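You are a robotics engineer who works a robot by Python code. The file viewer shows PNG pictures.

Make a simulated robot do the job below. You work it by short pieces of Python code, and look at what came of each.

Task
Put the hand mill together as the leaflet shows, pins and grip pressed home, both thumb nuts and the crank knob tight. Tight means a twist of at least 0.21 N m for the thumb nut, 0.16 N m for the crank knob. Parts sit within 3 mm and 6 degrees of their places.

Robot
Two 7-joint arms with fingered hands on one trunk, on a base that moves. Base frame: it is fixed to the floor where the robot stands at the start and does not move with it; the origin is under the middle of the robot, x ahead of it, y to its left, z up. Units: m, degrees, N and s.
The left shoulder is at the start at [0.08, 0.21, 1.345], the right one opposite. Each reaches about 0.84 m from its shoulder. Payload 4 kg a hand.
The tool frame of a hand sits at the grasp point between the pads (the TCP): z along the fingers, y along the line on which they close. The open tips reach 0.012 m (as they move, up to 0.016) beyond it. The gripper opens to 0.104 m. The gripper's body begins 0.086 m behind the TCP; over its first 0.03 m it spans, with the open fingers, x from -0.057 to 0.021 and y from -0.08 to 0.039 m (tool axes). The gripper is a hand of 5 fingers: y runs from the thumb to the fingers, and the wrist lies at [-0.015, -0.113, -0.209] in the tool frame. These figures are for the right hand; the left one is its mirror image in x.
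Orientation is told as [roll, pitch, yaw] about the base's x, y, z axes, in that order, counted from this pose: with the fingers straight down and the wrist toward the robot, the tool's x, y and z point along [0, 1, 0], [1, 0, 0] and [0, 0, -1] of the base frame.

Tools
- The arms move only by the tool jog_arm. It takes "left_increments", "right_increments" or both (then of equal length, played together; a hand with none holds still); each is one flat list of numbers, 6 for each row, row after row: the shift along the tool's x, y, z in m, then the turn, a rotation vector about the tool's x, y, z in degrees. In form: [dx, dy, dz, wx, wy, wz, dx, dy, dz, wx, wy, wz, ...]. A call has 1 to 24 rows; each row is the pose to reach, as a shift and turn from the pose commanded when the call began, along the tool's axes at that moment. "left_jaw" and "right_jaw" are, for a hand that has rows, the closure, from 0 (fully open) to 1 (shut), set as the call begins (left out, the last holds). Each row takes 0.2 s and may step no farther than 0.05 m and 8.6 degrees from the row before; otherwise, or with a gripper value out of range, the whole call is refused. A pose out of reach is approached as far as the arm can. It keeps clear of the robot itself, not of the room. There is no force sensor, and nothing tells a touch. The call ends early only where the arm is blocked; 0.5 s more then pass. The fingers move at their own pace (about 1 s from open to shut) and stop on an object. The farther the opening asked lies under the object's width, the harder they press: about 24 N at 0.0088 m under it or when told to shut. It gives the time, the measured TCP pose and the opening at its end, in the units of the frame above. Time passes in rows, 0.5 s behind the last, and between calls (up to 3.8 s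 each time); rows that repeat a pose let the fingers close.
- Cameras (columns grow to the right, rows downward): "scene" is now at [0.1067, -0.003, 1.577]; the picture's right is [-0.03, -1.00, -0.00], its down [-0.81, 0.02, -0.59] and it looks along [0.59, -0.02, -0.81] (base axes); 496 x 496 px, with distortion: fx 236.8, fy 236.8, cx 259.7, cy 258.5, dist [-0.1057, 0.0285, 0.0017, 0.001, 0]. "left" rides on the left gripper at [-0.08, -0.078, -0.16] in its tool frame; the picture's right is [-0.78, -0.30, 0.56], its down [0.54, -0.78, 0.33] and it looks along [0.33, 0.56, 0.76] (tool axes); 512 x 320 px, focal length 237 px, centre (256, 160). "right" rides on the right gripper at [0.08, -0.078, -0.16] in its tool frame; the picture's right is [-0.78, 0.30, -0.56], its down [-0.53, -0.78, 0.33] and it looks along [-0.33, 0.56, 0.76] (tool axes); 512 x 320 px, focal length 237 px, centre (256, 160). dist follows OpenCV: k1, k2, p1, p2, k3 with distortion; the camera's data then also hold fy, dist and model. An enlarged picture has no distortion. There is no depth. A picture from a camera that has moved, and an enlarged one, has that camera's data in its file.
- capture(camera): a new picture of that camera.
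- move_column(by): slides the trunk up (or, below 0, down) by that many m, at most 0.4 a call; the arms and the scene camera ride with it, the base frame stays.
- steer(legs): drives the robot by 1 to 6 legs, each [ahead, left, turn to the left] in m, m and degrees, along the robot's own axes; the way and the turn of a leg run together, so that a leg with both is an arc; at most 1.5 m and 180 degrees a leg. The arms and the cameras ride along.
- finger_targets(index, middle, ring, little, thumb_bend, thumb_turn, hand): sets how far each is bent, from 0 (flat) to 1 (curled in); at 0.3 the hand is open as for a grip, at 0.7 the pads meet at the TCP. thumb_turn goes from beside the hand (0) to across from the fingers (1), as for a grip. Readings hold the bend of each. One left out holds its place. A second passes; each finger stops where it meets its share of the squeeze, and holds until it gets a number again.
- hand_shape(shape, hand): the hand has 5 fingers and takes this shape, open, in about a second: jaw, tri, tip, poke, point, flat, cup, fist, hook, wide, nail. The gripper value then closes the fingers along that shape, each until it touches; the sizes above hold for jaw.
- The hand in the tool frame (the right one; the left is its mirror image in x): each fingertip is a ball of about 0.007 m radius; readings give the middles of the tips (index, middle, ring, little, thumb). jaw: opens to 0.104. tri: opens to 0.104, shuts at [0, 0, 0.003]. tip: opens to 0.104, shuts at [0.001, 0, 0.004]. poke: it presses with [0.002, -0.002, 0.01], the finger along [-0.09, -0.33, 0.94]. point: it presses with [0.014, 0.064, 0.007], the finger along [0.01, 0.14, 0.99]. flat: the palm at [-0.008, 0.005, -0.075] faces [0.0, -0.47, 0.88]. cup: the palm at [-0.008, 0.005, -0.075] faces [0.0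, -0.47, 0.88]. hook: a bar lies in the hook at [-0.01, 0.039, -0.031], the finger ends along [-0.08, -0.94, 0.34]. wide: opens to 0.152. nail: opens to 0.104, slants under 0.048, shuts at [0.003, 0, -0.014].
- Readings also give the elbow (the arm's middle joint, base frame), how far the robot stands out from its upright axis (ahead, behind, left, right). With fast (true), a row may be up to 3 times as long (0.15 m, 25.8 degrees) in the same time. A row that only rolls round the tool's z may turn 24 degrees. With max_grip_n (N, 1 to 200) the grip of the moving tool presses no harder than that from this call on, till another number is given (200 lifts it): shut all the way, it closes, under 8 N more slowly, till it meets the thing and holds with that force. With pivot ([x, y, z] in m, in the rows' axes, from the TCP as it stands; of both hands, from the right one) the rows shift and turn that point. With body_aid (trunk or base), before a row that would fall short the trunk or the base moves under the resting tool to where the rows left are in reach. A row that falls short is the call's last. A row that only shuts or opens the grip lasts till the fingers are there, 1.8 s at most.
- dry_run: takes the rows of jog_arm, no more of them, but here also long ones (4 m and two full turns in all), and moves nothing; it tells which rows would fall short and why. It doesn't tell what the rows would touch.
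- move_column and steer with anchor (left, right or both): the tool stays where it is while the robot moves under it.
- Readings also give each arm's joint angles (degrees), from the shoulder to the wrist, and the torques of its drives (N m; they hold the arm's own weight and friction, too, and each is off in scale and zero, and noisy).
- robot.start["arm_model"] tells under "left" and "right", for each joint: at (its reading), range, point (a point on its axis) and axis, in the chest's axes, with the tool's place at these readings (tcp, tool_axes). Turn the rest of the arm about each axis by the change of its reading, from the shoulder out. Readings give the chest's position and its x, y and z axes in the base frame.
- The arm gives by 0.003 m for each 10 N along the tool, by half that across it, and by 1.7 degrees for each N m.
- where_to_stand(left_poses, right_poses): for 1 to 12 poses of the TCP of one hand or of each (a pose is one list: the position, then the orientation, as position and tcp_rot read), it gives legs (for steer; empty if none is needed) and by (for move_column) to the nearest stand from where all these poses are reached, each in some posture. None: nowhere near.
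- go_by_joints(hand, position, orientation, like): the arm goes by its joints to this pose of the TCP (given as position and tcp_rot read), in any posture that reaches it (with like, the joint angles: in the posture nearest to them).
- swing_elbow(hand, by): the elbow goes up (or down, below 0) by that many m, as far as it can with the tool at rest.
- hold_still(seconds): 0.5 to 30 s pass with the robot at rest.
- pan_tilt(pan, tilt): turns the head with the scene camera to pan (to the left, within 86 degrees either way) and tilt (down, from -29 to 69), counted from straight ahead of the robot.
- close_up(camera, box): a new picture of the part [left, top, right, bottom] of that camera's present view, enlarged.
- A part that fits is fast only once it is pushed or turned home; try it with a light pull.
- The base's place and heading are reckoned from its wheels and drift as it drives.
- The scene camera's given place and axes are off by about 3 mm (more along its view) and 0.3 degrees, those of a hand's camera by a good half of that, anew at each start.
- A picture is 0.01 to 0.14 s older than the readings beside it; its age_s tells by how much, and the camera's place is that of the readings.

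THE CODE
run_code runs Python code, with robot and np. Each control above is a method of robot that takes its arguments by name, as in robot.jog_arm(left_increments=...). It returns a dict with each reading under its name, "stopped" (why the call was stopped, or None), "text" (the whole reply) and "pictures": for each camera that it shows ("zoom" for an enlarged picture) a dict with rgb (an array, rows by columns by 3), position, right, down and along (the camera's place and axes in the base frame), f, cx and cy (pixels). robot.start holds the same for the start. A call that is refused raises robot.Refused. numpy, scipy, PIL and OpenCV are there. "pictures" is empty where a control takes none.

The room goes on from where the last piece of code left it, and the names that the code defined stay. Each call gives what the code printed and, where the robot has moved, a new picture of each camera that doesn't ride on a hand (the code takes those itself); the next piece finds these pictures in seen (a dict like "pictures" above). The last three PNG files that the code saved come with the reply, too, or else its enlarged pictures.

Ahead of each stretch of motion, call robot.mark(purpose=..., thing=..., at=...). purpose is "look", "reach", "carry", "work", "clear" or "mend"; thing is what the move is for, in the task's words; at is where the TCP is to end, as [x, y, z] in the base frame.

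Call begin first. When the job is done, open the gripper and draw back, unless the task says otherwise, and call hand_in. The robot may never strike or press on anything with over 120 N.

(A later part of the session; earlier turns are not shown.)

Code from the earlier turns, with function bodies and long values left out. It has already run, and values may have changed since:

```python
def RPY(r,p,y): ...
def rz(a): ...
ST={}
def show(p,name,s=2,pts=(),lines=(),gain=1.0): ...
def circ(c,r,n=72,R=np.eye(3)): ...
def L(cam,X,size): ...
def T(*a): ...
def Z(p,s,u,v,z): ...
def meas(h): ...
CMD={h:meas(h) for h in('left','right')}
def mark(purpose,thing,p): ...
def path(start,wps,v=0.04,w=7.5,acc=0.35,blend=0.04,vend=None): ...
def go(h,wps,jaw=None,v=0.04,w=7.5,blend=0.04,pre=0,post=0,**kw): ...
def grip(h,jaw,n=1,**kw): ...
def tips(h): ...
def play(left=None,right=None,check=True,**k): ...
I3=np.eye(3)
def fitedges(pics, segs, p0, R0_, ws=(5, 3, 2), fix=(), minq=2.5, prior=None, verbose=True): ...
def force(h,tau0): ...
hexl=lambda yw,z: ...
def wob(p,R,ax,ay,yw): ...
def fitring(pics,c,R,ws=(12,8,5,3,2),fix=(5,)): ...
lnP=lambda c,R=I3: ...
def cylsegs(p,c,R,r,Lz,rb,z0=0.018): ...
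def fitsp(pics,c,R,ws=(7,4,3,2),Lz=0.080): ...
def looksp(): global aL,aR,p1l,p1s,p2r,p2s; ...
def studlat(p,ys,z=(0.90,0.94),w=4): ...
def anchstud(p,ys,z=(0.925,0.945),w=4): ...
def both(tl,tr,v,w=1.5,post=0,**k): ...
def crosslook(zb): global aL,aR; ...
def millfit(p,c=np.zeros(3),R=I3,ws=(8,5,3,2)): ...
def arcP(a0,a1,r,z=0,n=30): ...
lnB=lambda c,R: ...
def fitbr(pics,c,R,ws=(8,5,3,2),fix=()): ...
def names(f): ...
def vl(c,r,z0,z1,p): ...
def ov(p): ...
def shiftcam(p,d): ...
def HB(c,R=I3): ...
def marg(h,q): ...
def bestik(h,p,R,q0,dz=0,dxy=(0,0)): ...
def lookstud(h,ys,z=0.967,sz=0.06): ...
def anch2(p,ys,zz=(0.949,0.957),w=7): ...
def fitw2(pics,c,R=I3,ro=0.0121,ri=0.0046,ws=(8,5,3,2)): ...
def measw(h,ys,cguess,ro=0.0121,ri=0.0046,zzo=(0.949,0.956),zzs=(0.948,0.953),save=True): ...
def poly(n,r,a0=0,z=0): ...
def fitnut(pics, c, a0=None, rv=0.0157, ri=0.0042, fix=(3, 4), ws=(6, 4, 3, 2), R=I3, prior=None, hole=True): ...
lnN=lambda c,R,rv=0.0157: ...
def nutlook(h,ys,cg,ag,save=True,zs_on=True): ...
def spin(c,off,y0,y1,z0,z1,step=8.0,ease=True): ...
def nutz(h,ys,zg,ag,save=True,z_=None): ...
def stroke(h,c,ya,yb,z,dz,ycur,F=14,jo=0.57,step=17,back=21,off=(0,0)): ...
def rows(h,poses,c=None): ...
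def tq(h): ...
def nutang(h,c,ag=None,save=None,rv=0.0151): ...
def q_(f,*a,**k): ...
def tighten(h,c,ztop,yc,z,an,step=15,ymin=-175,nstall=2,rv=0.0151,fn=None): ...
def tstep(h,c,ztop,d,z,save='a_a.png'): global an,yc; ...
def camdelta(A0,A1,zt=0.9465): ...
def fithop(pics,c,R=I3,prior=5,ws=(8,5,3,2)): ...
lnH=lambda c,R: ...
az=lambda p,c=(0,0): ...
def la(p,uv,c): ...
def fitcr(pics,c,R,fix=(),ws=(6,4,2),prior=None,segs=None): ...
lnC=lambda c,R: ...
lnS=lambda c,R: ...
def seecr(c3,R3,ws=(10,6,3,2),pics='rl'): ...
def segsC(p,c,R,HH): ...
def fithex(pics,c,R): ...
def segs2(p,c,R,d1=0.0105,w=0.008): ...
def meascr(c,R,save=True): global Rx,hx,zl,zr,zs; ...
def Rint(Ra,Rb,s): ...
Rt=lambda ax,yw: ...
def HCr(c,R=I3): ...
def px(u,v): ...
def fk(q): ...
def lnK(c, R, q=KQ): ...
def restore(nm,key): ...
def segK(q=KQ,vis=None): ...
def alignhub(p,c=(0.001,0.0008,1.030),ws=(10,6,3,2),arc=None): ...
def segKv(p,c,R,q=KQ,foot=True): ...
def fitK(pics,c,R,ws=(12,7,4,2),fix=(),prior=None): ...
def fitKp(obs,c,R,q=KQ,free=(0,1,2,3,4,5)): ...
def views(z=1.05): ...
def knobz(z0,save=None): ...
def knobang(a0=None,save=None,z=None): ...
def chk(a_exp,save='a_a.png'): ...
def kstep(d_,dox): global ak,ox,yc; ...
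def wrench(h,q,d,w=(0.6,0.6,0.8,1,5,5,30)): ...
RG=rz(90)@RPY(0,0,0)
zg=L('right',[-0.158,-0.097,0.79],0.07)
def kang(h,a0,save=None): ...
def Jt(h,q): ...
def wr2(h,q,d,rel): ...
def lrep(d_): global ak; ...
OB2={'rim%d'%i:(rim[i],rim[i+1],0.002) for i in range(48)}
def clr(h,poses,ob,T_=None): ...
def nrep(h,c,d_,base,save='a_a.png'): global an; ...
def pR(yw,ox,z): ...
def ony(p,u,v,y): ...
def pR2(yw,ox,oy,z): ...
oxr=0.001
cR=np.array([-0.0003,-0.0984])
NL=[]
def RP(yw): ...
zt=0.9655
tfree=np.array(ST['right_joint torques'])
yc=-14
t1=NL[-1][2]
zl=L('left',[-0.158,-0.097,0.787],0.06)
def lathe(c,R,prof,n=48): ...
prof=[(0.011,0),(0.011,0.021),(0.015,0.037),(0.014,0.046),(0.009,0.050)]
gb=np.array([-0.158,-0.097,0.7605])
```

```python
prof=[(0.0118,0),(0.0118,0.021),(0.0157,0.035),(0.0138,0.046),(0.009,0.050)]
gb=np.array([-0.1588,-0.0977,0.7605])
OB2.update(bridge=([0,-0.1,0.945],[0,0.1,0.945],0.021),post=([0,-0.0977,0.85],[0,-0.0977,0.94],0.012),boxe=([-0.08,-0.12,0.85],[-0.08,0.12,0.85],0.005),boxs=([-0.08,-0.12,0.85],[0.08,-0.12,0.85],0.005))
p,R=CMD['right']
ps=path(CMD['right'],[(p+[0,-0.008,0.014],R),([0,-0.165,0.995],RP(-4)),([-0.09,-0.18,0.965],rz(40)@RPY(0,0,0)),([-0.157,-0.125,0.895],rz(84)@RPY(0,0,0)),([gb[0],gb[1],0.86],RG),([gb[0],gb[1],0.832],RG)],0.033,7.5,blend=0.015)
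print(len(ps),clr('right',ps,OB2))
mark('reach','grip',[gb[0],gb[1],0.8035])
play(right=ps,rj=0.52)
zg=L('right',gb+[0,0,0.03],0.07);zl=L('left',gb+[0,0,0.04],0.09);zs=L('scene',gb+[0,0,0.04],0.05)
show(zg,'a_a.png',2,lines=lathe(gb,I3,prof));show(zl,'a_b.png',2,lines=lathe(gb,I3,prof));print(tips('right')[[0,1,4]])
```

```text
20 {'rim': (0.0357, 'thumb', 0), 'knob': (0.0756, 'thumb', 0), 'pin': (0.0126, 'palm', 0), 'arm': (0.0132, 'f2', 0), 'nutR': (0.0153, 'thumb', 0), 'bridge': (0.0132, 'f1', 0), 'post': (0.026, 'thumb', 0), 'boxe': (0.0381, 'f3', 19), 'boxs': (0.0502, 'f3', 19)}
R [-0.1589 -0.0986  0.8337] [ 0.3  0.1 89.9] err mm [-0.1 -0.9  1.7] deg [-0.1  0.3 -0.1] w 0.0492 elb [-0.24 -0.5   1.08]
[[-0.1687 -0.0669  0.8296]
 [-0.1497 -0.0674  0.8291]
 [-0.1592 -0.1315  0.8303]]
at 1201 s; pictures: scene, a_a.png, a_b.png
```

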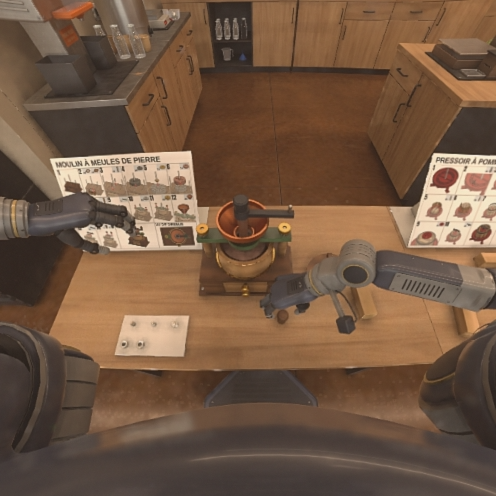

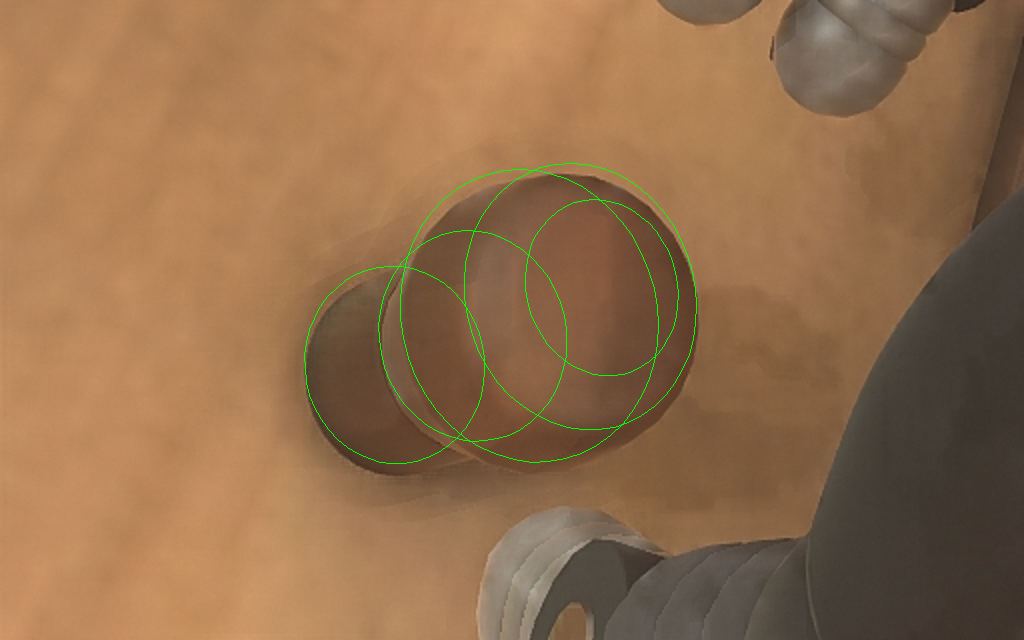

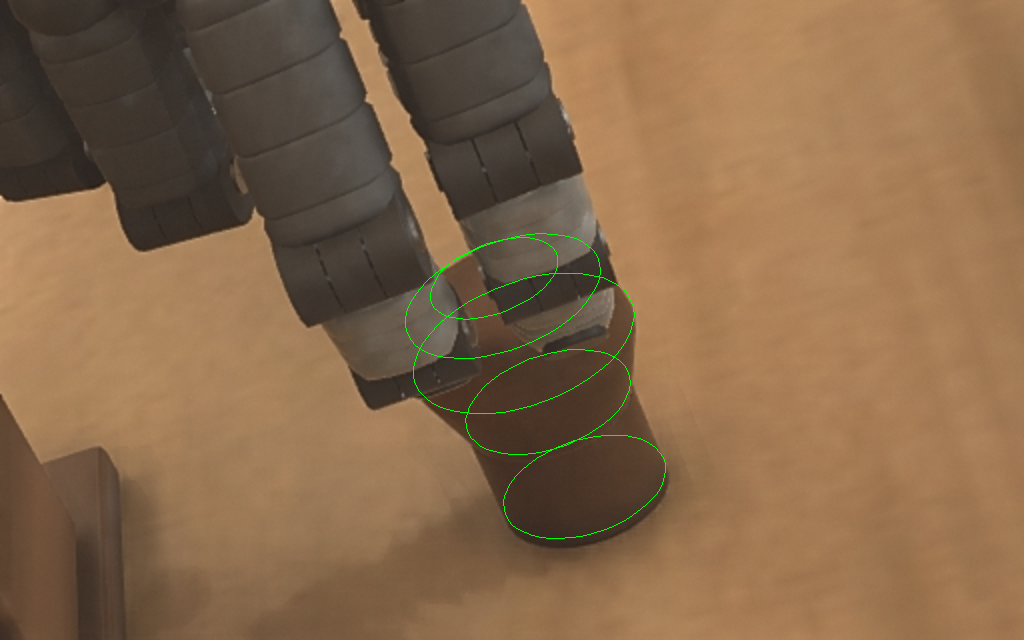

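```python
go('right',[([gb[0],gb[1]+0.0004,0.8025],RG)],v=0.015)
grip('right',1.0,max_grip_n=12)
print(np.array(ST['right_fingertips'])[[0,1,4]],tips('right')[[0,1,4]])
zg=L('right',gb+[0,0,0.03],0.07);zl=L('left',gb+[0,0,0.03],0.08)
show(zg,'a_a.png',2,lines=lathe(gb,I3,prof));show(zl,'a_b.png',2,lines=lathe(gb,I3,prof))
```

```text
R [-0.1591 -0.0985  0.8039] [ 0.3  0.1 89.9] err mm [-0.3 -1.2  1.4] deg [-0.1  0.3 -0.1] w 0.0492 elb [-0.24 -0.49  1.06]
R [-0.161  -0.0979  0.8045] [ 0.3  0.1 89.8] err mm [-2.2 -0.6  2. ] deg [-0.1  0.3 -0.2] w 0.0238 elb [-0.24 -0.49  1.06]
[[ 0.0096  0.0138  0.0038]
 [-0.0091  0.0178  0.0039]
 [-0.0003 -0.0243  0.0034]] [[-0.1706 -0.0841  0.8007]
 [-0.1519 -0.0802  0.8005]
 [-0.1608 -0.1222  0.8011]]
at 1204 s; pictures: scene, a_a.png, a_b.png
```

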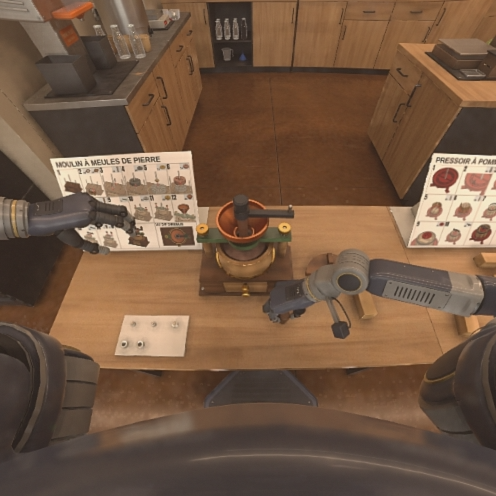

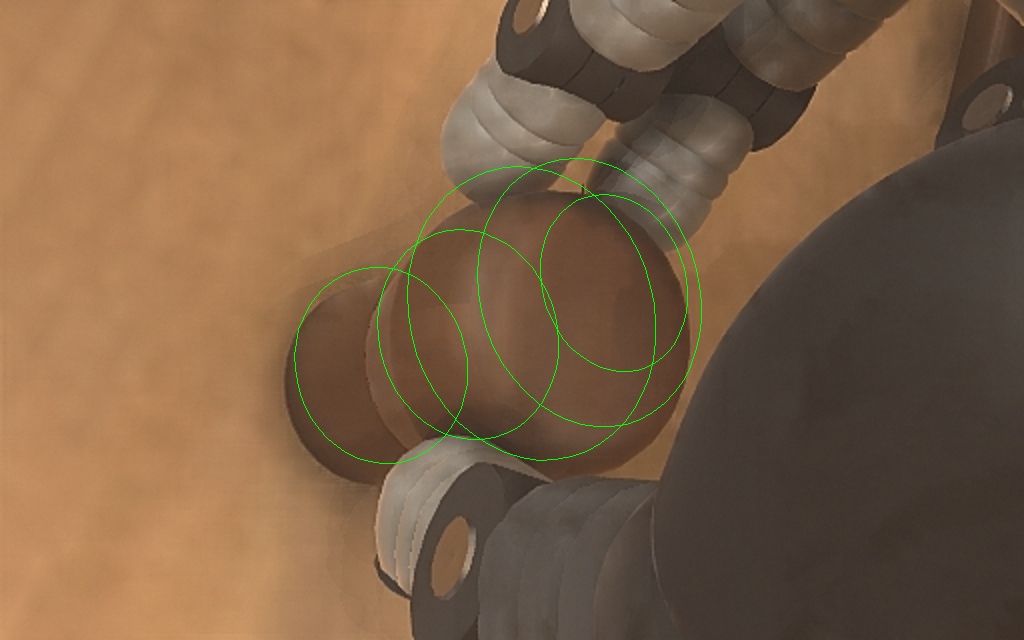

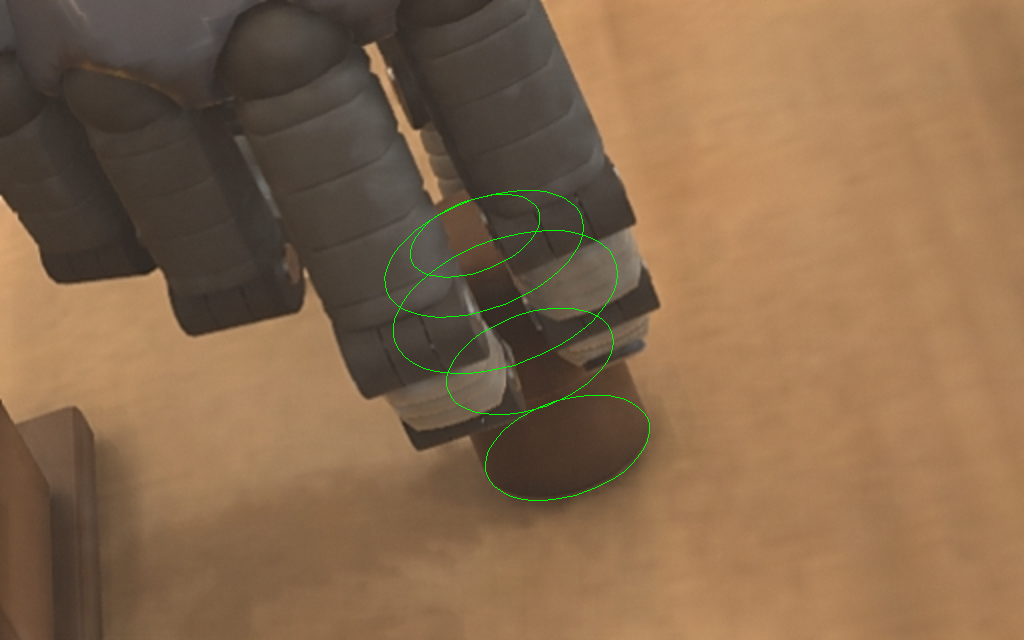

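```python
offG=np.array([0.0003,-0.0028,0.0430])
pP=np.array([-0.002,-0.104,1.050])-RG@offG;print(pP)
p=CMD['right'][0]
ps=path(CMD['right'],[(p+[0,0,0.05],RG),([-0.145,-0.105,1.02],RG),([-0.08,-0.103,1.112],RG),(pP+[-0.005,0,0.02],RG),(pP,RG)],0.036,7.5,blend=0.025)
print(len(ps),clr('right',ps,OB2));print([np.round(q_[0]+RG@offG,3).tolist() for q_ in ps[-9:]])
mark('carry','grip',pP-[0,0,0.028])
play(right=ps)
print(np.array(ST['right_fingertips'])[[0,1,4]])
gc=meas('right')[0]+meas('right')[1]@offG
def gviews(z):
    return L('right',[-0.002,-0.104,z+0.005],0.09),L('left',[-0.002,-0.104,z],0.085),L('scene',[-0.002,-0.104,z],0.04)
zr,zl,zs=gviews(1.05)
for p_,n_ in((zr,'a_a.png'),(zl,'a_b.png'),(zs,'a_c.png')): show(p_,n_,2,gain=1.3)
```

```text
[-0.0017 -0.1012  1.093 ]
15 {'rim': (0.0634, 'f3', 4), 'knob': (0.0654, 'f1', 14), 'pin': (0.044, 'f0', 14), 'arm': (0.0573, 'f1', 14), 'nutR': (0.0853, 'palm', 2), 'bridge': (0.0794, 'palm', 2), 'post': (0.0895, 'palm', 1), 'boxe': (0.0274, 'f3', 0), 'boxs': (0.0391, 'f3', 0)}
[[-0.146, -0.107, 0.964], [-0.132, -0.107, 0.995], [-0.112, -0.107, 1.024], [-0.092, -0.106, 1.052], [-0.066, -0.105, 1.068], [-0.034, -0.105, 1.07], [-0.013, -0.104, 1.065], [-0.004, -0.104, 1.057], [-0.002, -0.104, 1.05]]
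R [-0.0004 -0.1029  1.0938] [ 0.3  0.2 89.9] err mm [ 1.3 -1.7  0.8] deg [-0.2  0.3 -0.1] w 0.0216 elb [-0.15 -0.45  1.2 ]
[[ 0.0092  0.0149  0.0019]
 [-0.0084  0.0169  0.0033]
 [ 0.     -0.0208  0.0033]]
at 1208 s; pictures: scene, a_a.png, a_b.png, a_c.png
```

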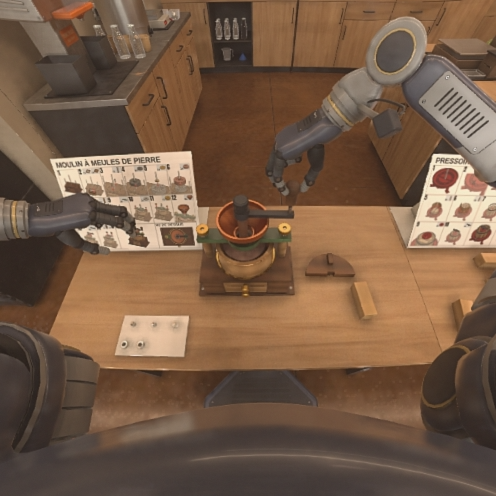

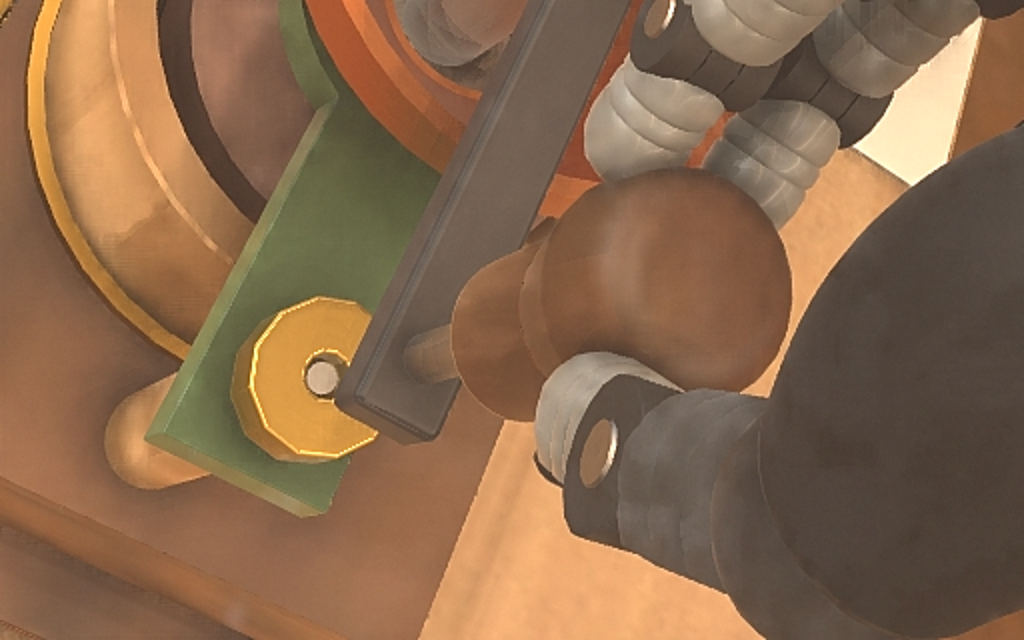

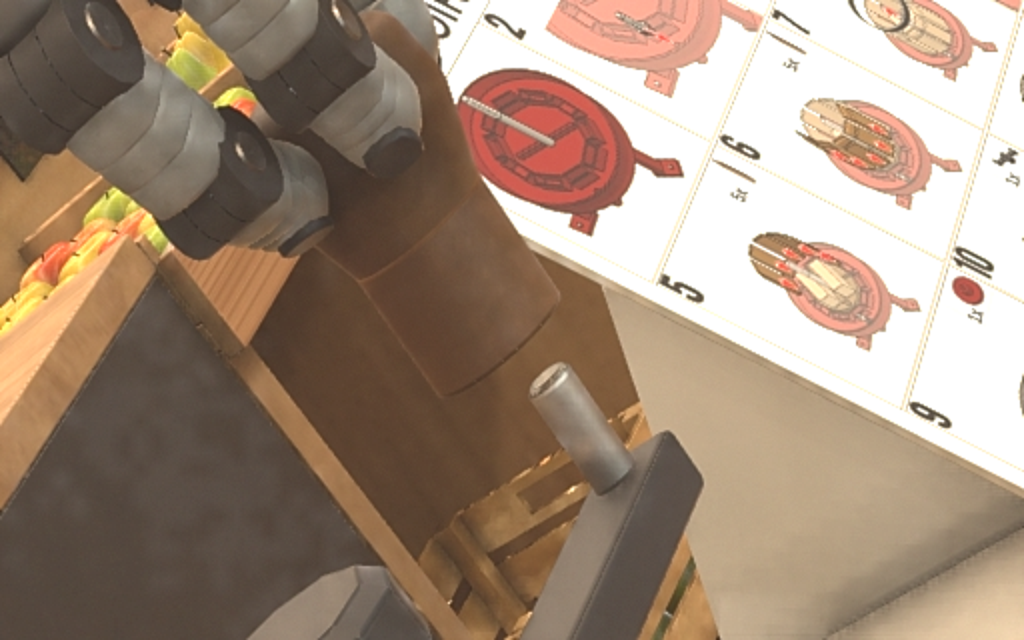

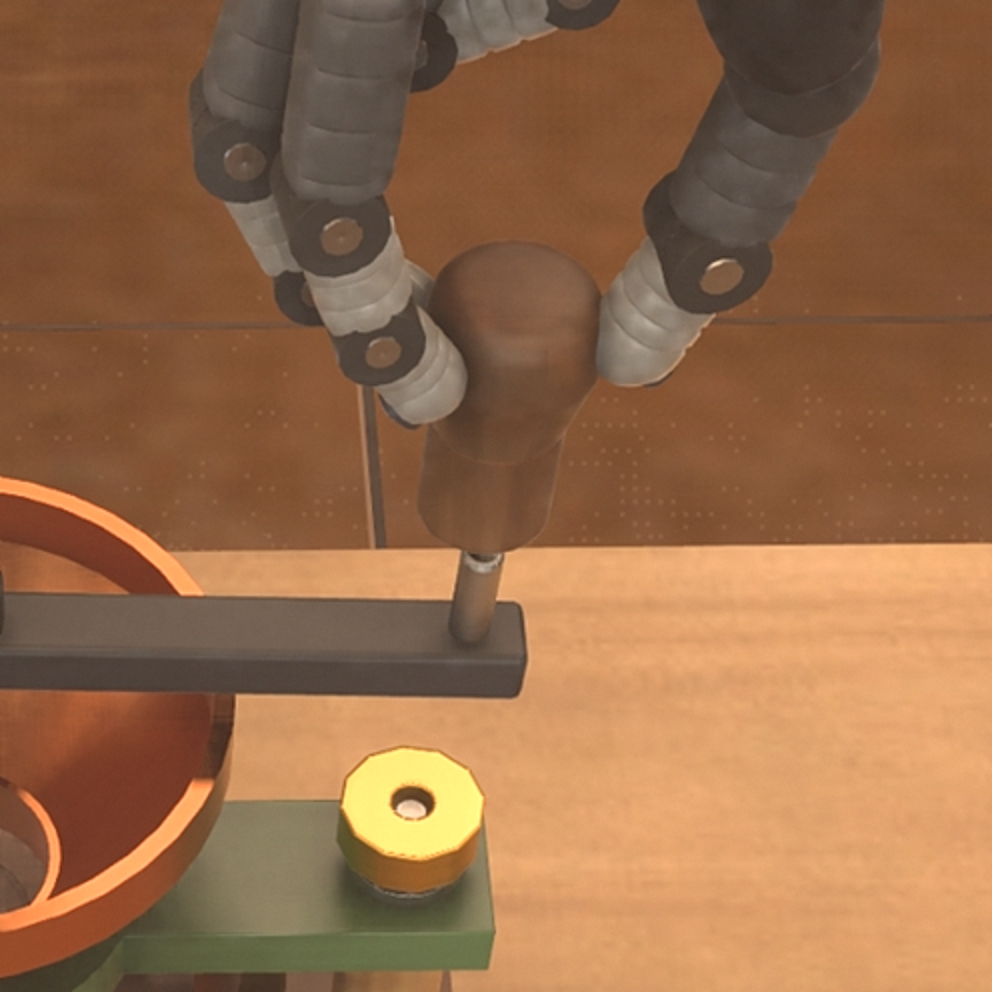

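```python
gp,_=T((zl,2,549,379),(zs,2,484,556));gpb,_2=T((zl,2,612,474),(zs,2,470,631));print('pin',gp,_,gpb,_2)
g0,r0=T((zl,2,502,347),(zs,2,484,506));g1,r1=T((zl,2,420,233),(zs,2,497,418));print('foot',g0,r0,'ring',g1,r1)
def segG(p,c,R):
    v=R.T@(p['position']-c);az=np.degrees(np.arctan2(v[1],v[0]));S=[arcP(az-85,az+85,0.0118,0,60),arcP(az-75,az+75,0.012,0.021,50)]
    for sg in(-89,89):
        e=rz(az+sg)@[0.0118,0,0];S.append([e+[0,0,0.001],e+[0,0,0.016]])
    return S
c=g0.copy();R=I3.copy()
for w in(5,3,2): c,R=fitedges([zl,zs],[segG(zl,c,R),segG(zs,c,R)],c,R,ws=(w,),fix=(5,),minq=1.0,verbose=(w==2))
print('foot-pin',np.round((c-gp)*1000,1),'lean',np.degrees(R[:2,2]))
gc,Rg=c,R
pl2=[circ(gp,0.004),circ(gpb,0.004)]
for p_,n_ in((zr,'a_a.png'),(zl,'a_b.png'),(zs,'a_c.png')): show(p_,n_,2,gain=1.3,lines=lathe(gc,Rg,prof)+pl2)
```

```text
pin [-0.0015 -0.1046  1.0386] [0.0002, 0.0002] [-0.0017 -0.1039  1.0201] [0.0008, 0.0008]
foot [ 0.0018 -0.1039  1.0473] [0.0001, 0.0001] ring [ 0.0017 -0.1038  1.0685] [0.0001, 0.0001]
fit [ 0.0013 -0.1029  1.0482] [4.31 0.78 0.05] med 0.63 318
foot-pin [2.8 1.7 9.6] lean [ 0.7768 -4.3092]
at 1208 s; pictures: a_a.png, a_b.png, a_c.png
```

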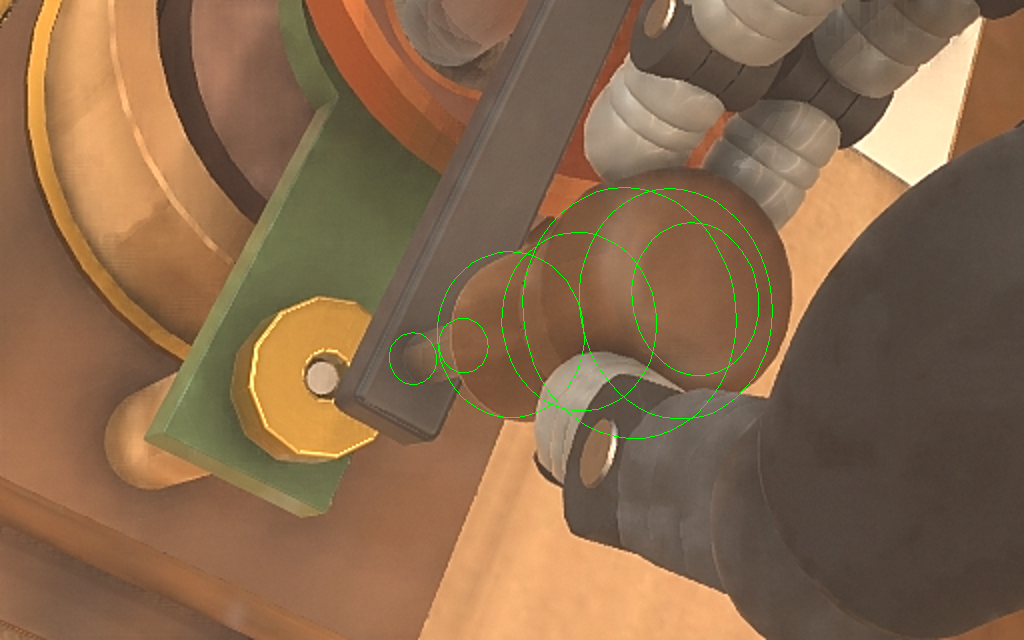

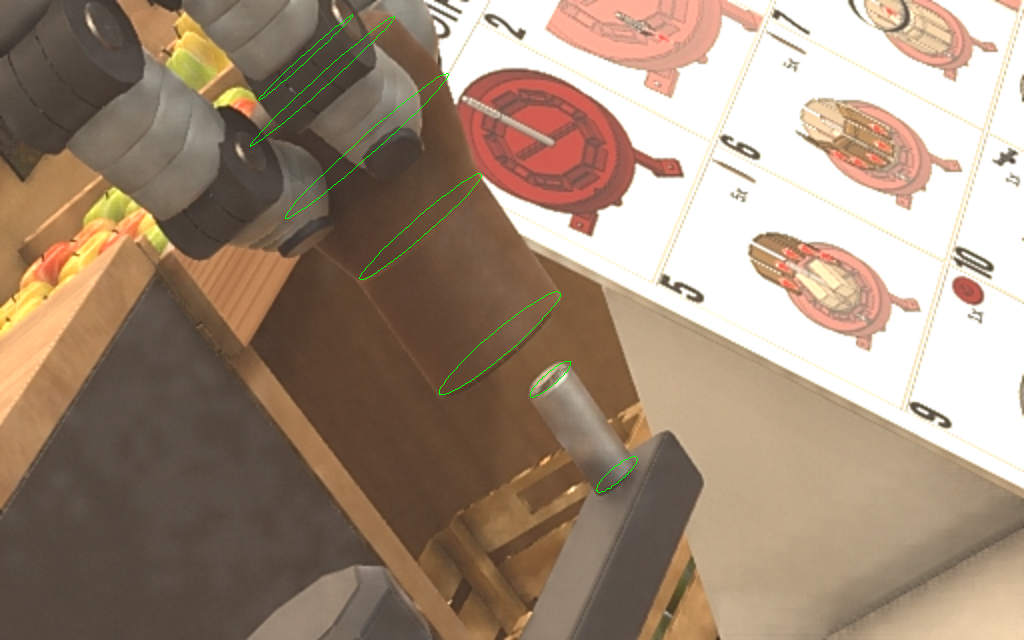

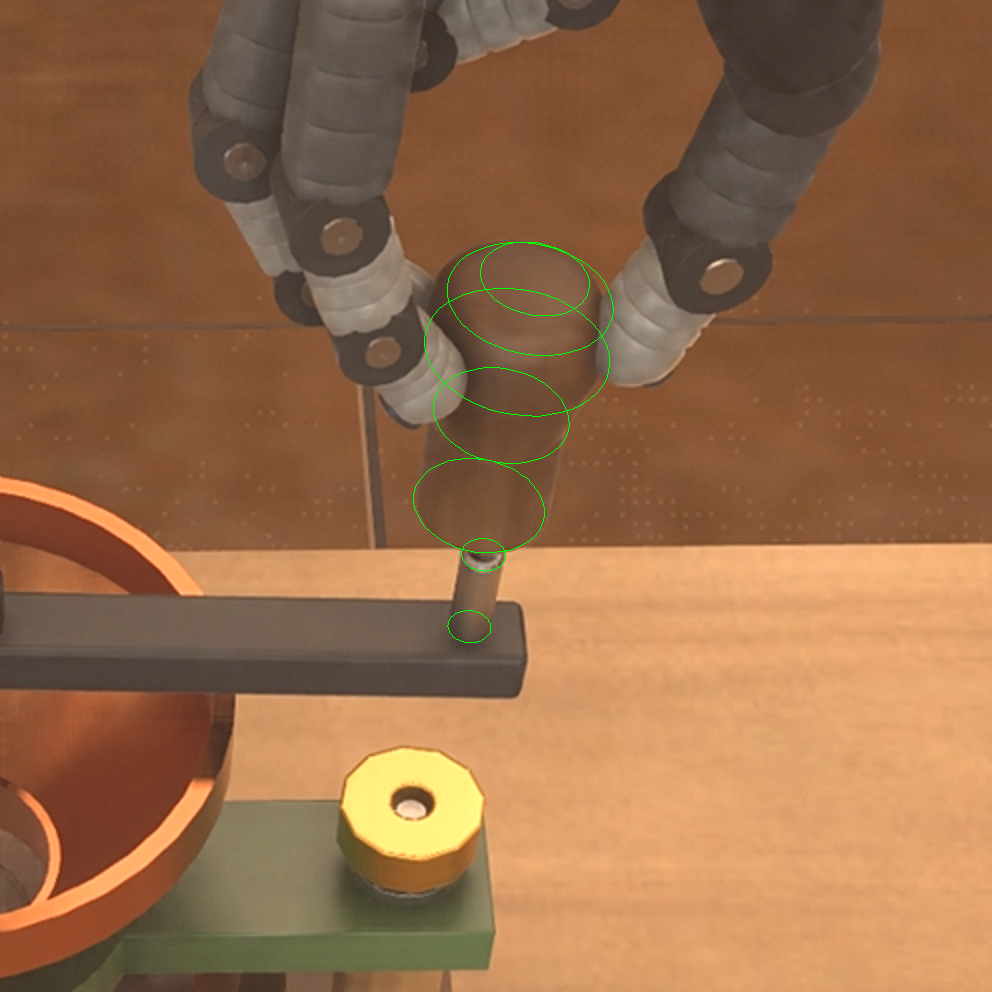

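```python
a=Z(zr,2,524,337,1.0473);b=Z(zr,2,427,358,1.0201);print(np.round((a-b)*1000,1))
d=np.array([-0.0031,-0.0006,-0.0068]);p=CMD['right'][0]
play(right=[(p+d*[0.7,0.7,0.35],RG),(p+d*[1,1,0.8],RG),(p+d,RG)])
print(np.array(ST['right_fingertips'])[[0,1,4]])
zr,zl,zs=gviews(1.045)
gc=g0+d
for p_,n_ in((zr,'a_a.png'),(zl,'a_b.png'),(zs,'a_c.png')): show(p_,n_,2,gain=1.3,lines=lathe(gc,I3,prof[:1])+pl2)
```

```text
[ 3.2  0.6 27.2]
R [-0.0033 -0.1027  1.0873] [ 0.3  0.1 89.8] err mm [ 1.5 -0.9  1.1] deg [-0.1  0.3 -0.2] w 0.0216 elb [-0.15 -0.45  1.2 ]
[[ 0.0092  0.0149  0.0019]
 [-0.0084  0.0169  0.0033]
 [ 0.     -0.0208  0.0033]]
at 1209 s; pictures: scene, a_a.png, a_b.png, a_c.png
```

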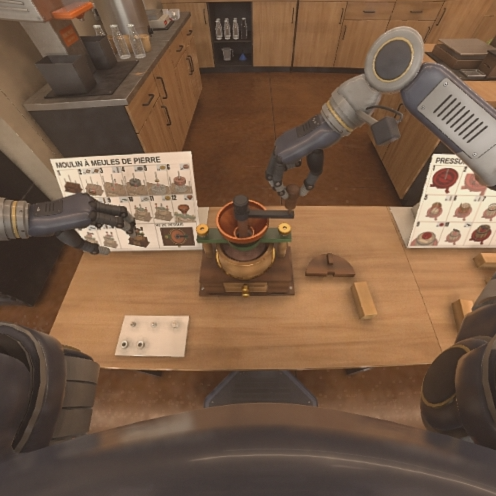

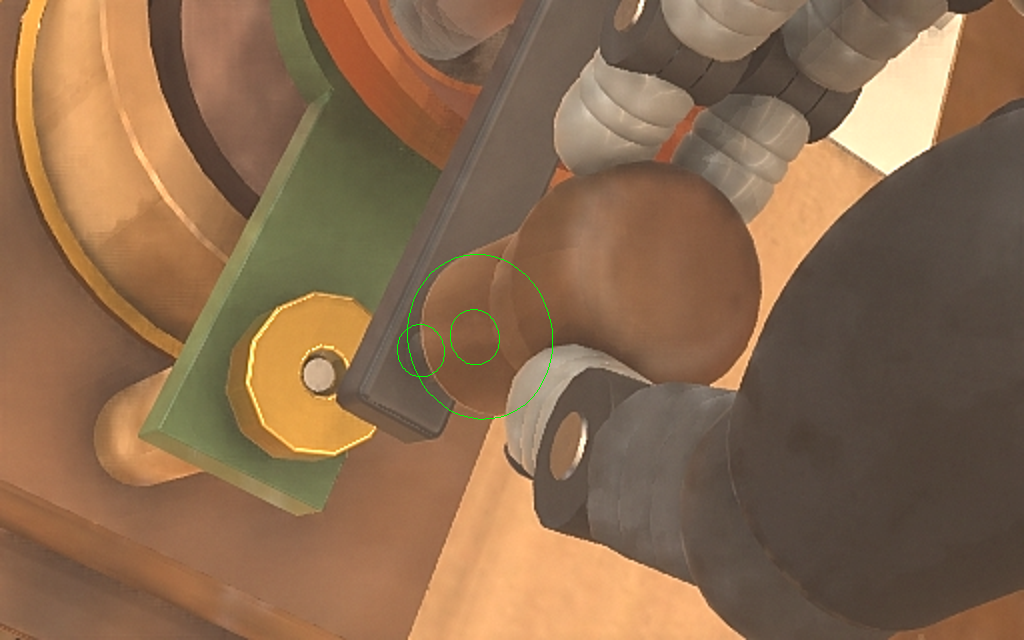

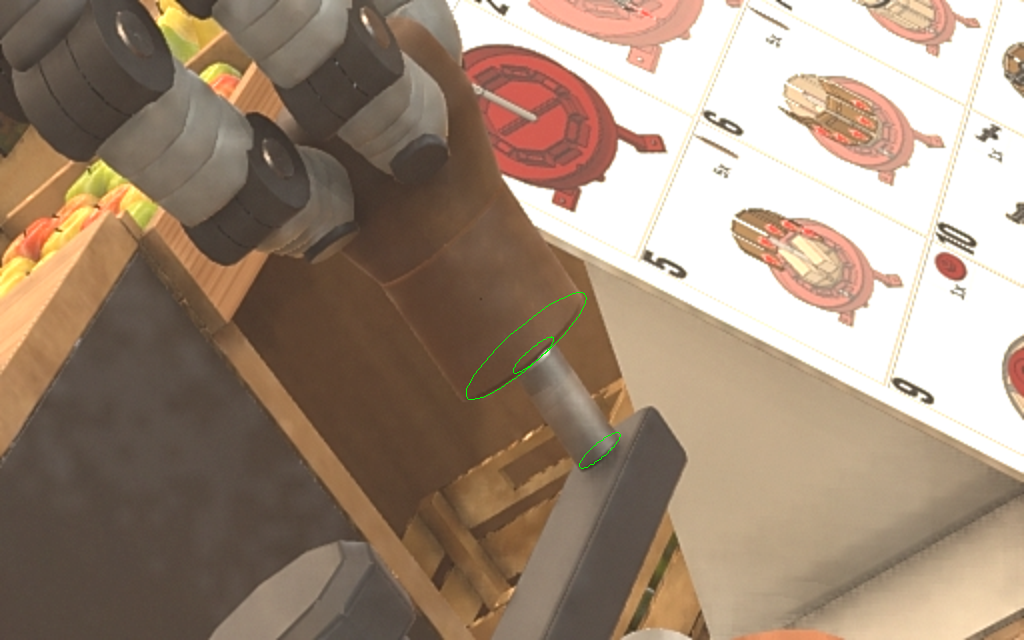

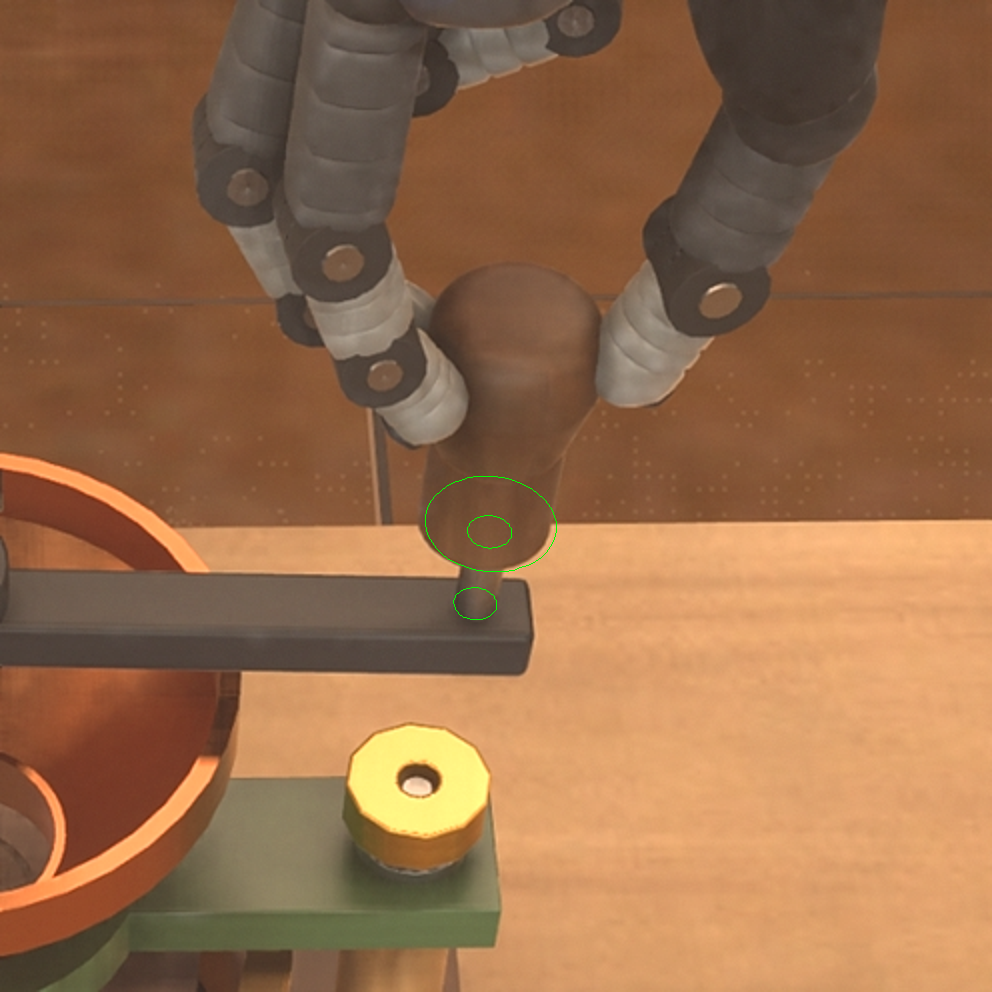

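```python
p=CMD['right'][0]+[0.0003,-0.0008,0]
play(right=[(p-[0,0,z_],RG) for z_ in(0.0005,0.003,0.006,0.009,0.011)])
print(np.array(ST['right_fingertips'])[[0,1,4]],ST['right_joint torques'])
zr,zl,zs=gviews(1.04)
gc=np.array([gp[0],gp[1],gc[2]-0.011])
for p_,n_ in((zl,'a_b.png'),(zs,'a_c.png')): show(p_,n_,2,gain=1.3,lines=lathe(gc,I3,prof[:1])+pl2[1:])
```

```text
R [-0.0048 -0.103   1.0767] [ 0.3  0.1 89.8] err mm [-0.3 -0.4  1.5] deg [-0.1  0.3 -0.2] w 0.0205 elb [-0.15 -0.45  1.19]
[[ 0.0096  0.0146  0.0041]
 [-0.0084  0.0169  0.0033]
 [ 0.     -0.0208  0.0033]] [-0.41, 12.42, 4.38, -0.38, 0.54, 0.52, 0.02]
at 1211 s; pictures: scene, a_b.png, a_c.png
```

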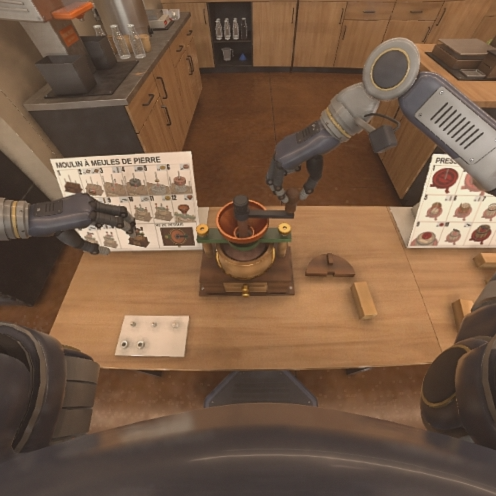

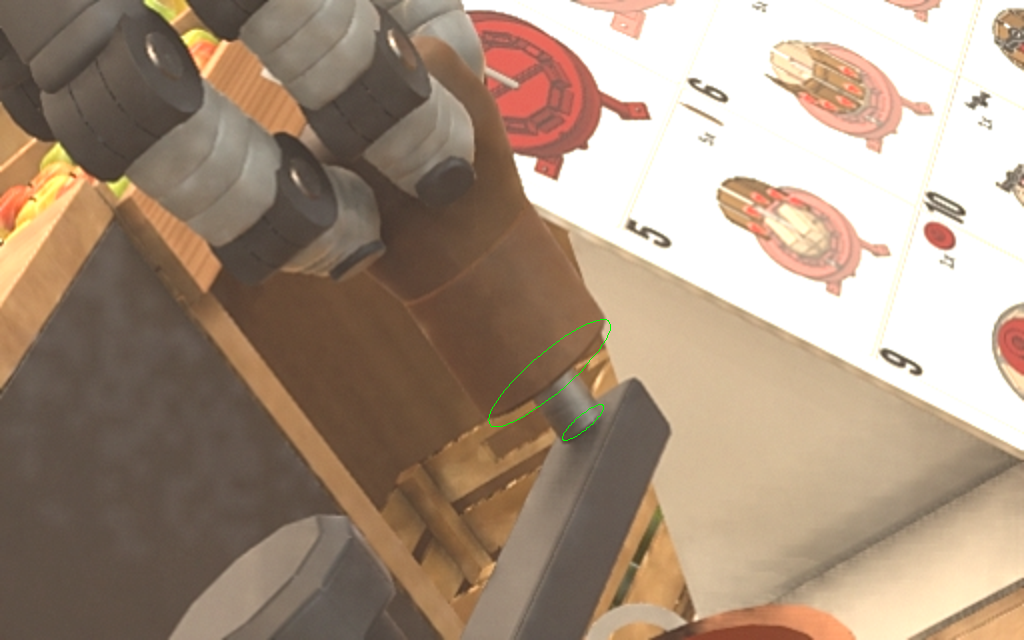

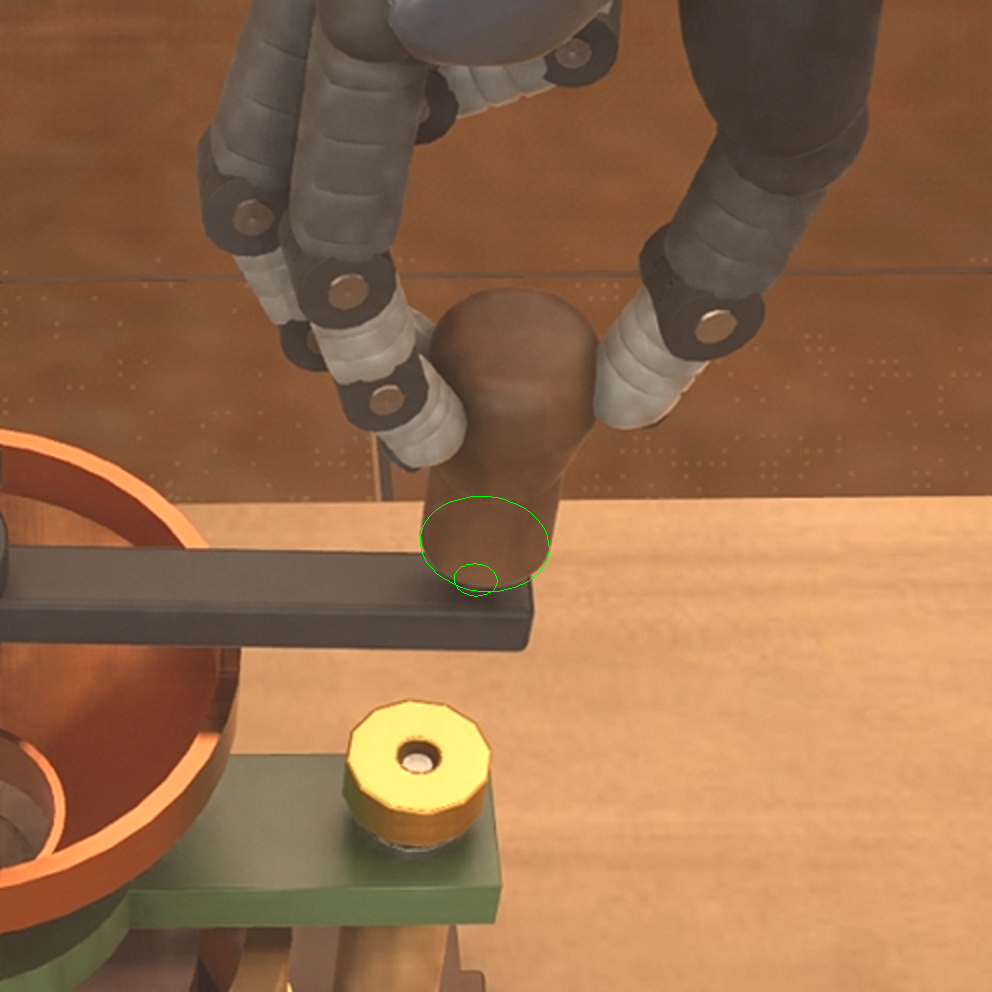

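```python
tfree=np.array(ST['right_joint torques'])
p=CMD['right'][0]
mark('work','grip',p-[0,0,0.012])
play(right=[(p,RG)]+[(p-[0,0,z_],RG) for z_ in(0.002,0.005,0.008,0.0105,0.012)],rj=1.0,max_grip_n=200)
print(np.array(ST['right_fingertips'])[[0,1,4]],ST['right_joint torques'],force('right',tfree))
zr,zl,zs=gviews(1.035)
gh=np.array([gp[0],gp[1],1.0201])
for p_,n_ in((zl,'a_b.png'),(zs,'a_c.png')): show(p_,n_,2,gain=1.3,lines=lathe(gh,I3,prof[:1]))
```

```text
R [-0.0043 -0.103   1.0649] [ 0.3  0.1 89.8] err mm [ 0.2 -0.4  1.7] deg [-0.1  0.3 -0.2] w 0.0175 elb [-0.15 -0.45  1.19]
[[ 0.0092  0.0118  0.0037]
 [-0.0084  0.0169  0.0033]
 [-0.0004 -0.0202  0.0023]] [-0.36, 10.93, 3.29, -0.31, 0.47, 0.46, -0.05] [ 0.1  1.2 -3.8]
at 1212 s; pictures: scene, a_b.png, a_c.png
```

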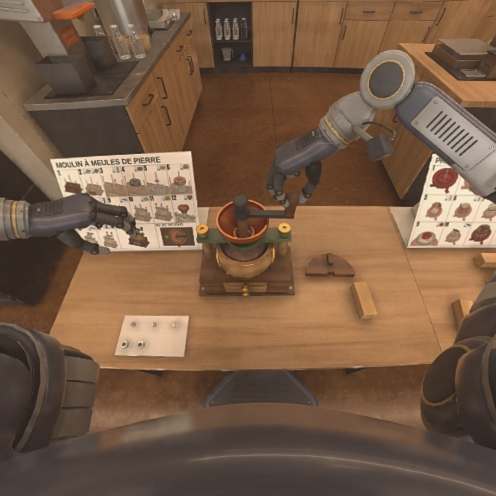

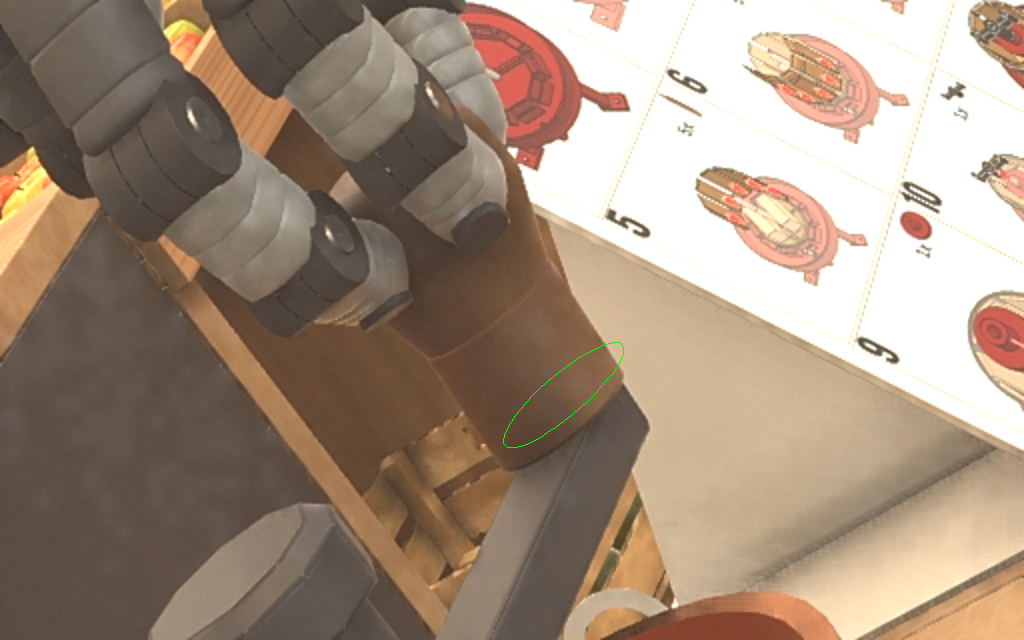

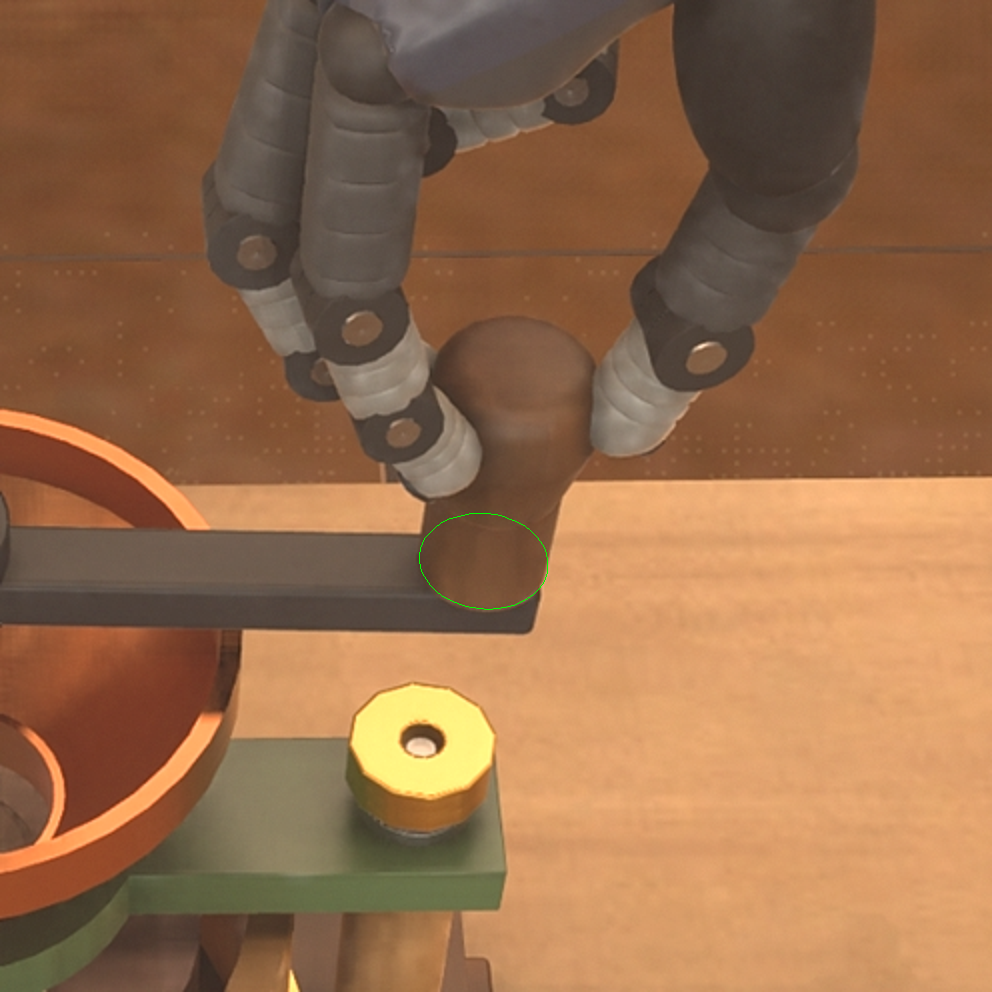

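```python
zl0=L('left',[-0.002,-0.104,1.022],0.06);show(zl0,'a_a.png',2,gain=1.5)
p=CMD['right'][0]
play(right=[(p-[0,0,z_],RG) for z_ in(0.002,0.004,0.006)])
print(np.array(ST['right_fingertips'])[[0,1,4]],ST['right_joint torques'],force('right',tfree))
zl=L('left',[-0.002,-0.104,1.022],0.06);show(zl,'a_b.png',2,gain=1.5)
zs=L('scene',[-0.002,-0.06,1.03],0.05);show(zs,'a_c.png',2,gain=1.3)
```

```text
R [-0.0052 -0.1035  1.0632] [ 0.1 -0.2 89.8] err mm [-0.7 -0.9  6. ] deg [ 0.2  0.1 -0.2] w 0.0166 elb [-0.16 -0.45  1.18]
[[ 0.009   0.0115  0.0033]
 [-0.0102  0.0161  0.0025]
 [-0.0004 -0.0202  0.0023]] [-1.59, 8.59, 1.06, 0.5, -0.33, 0.29, -0.05] [  1.3   4.2 -13.4]
at 1213 s; pictures: scene, a_a.png, a_b.png, a_c.png
```

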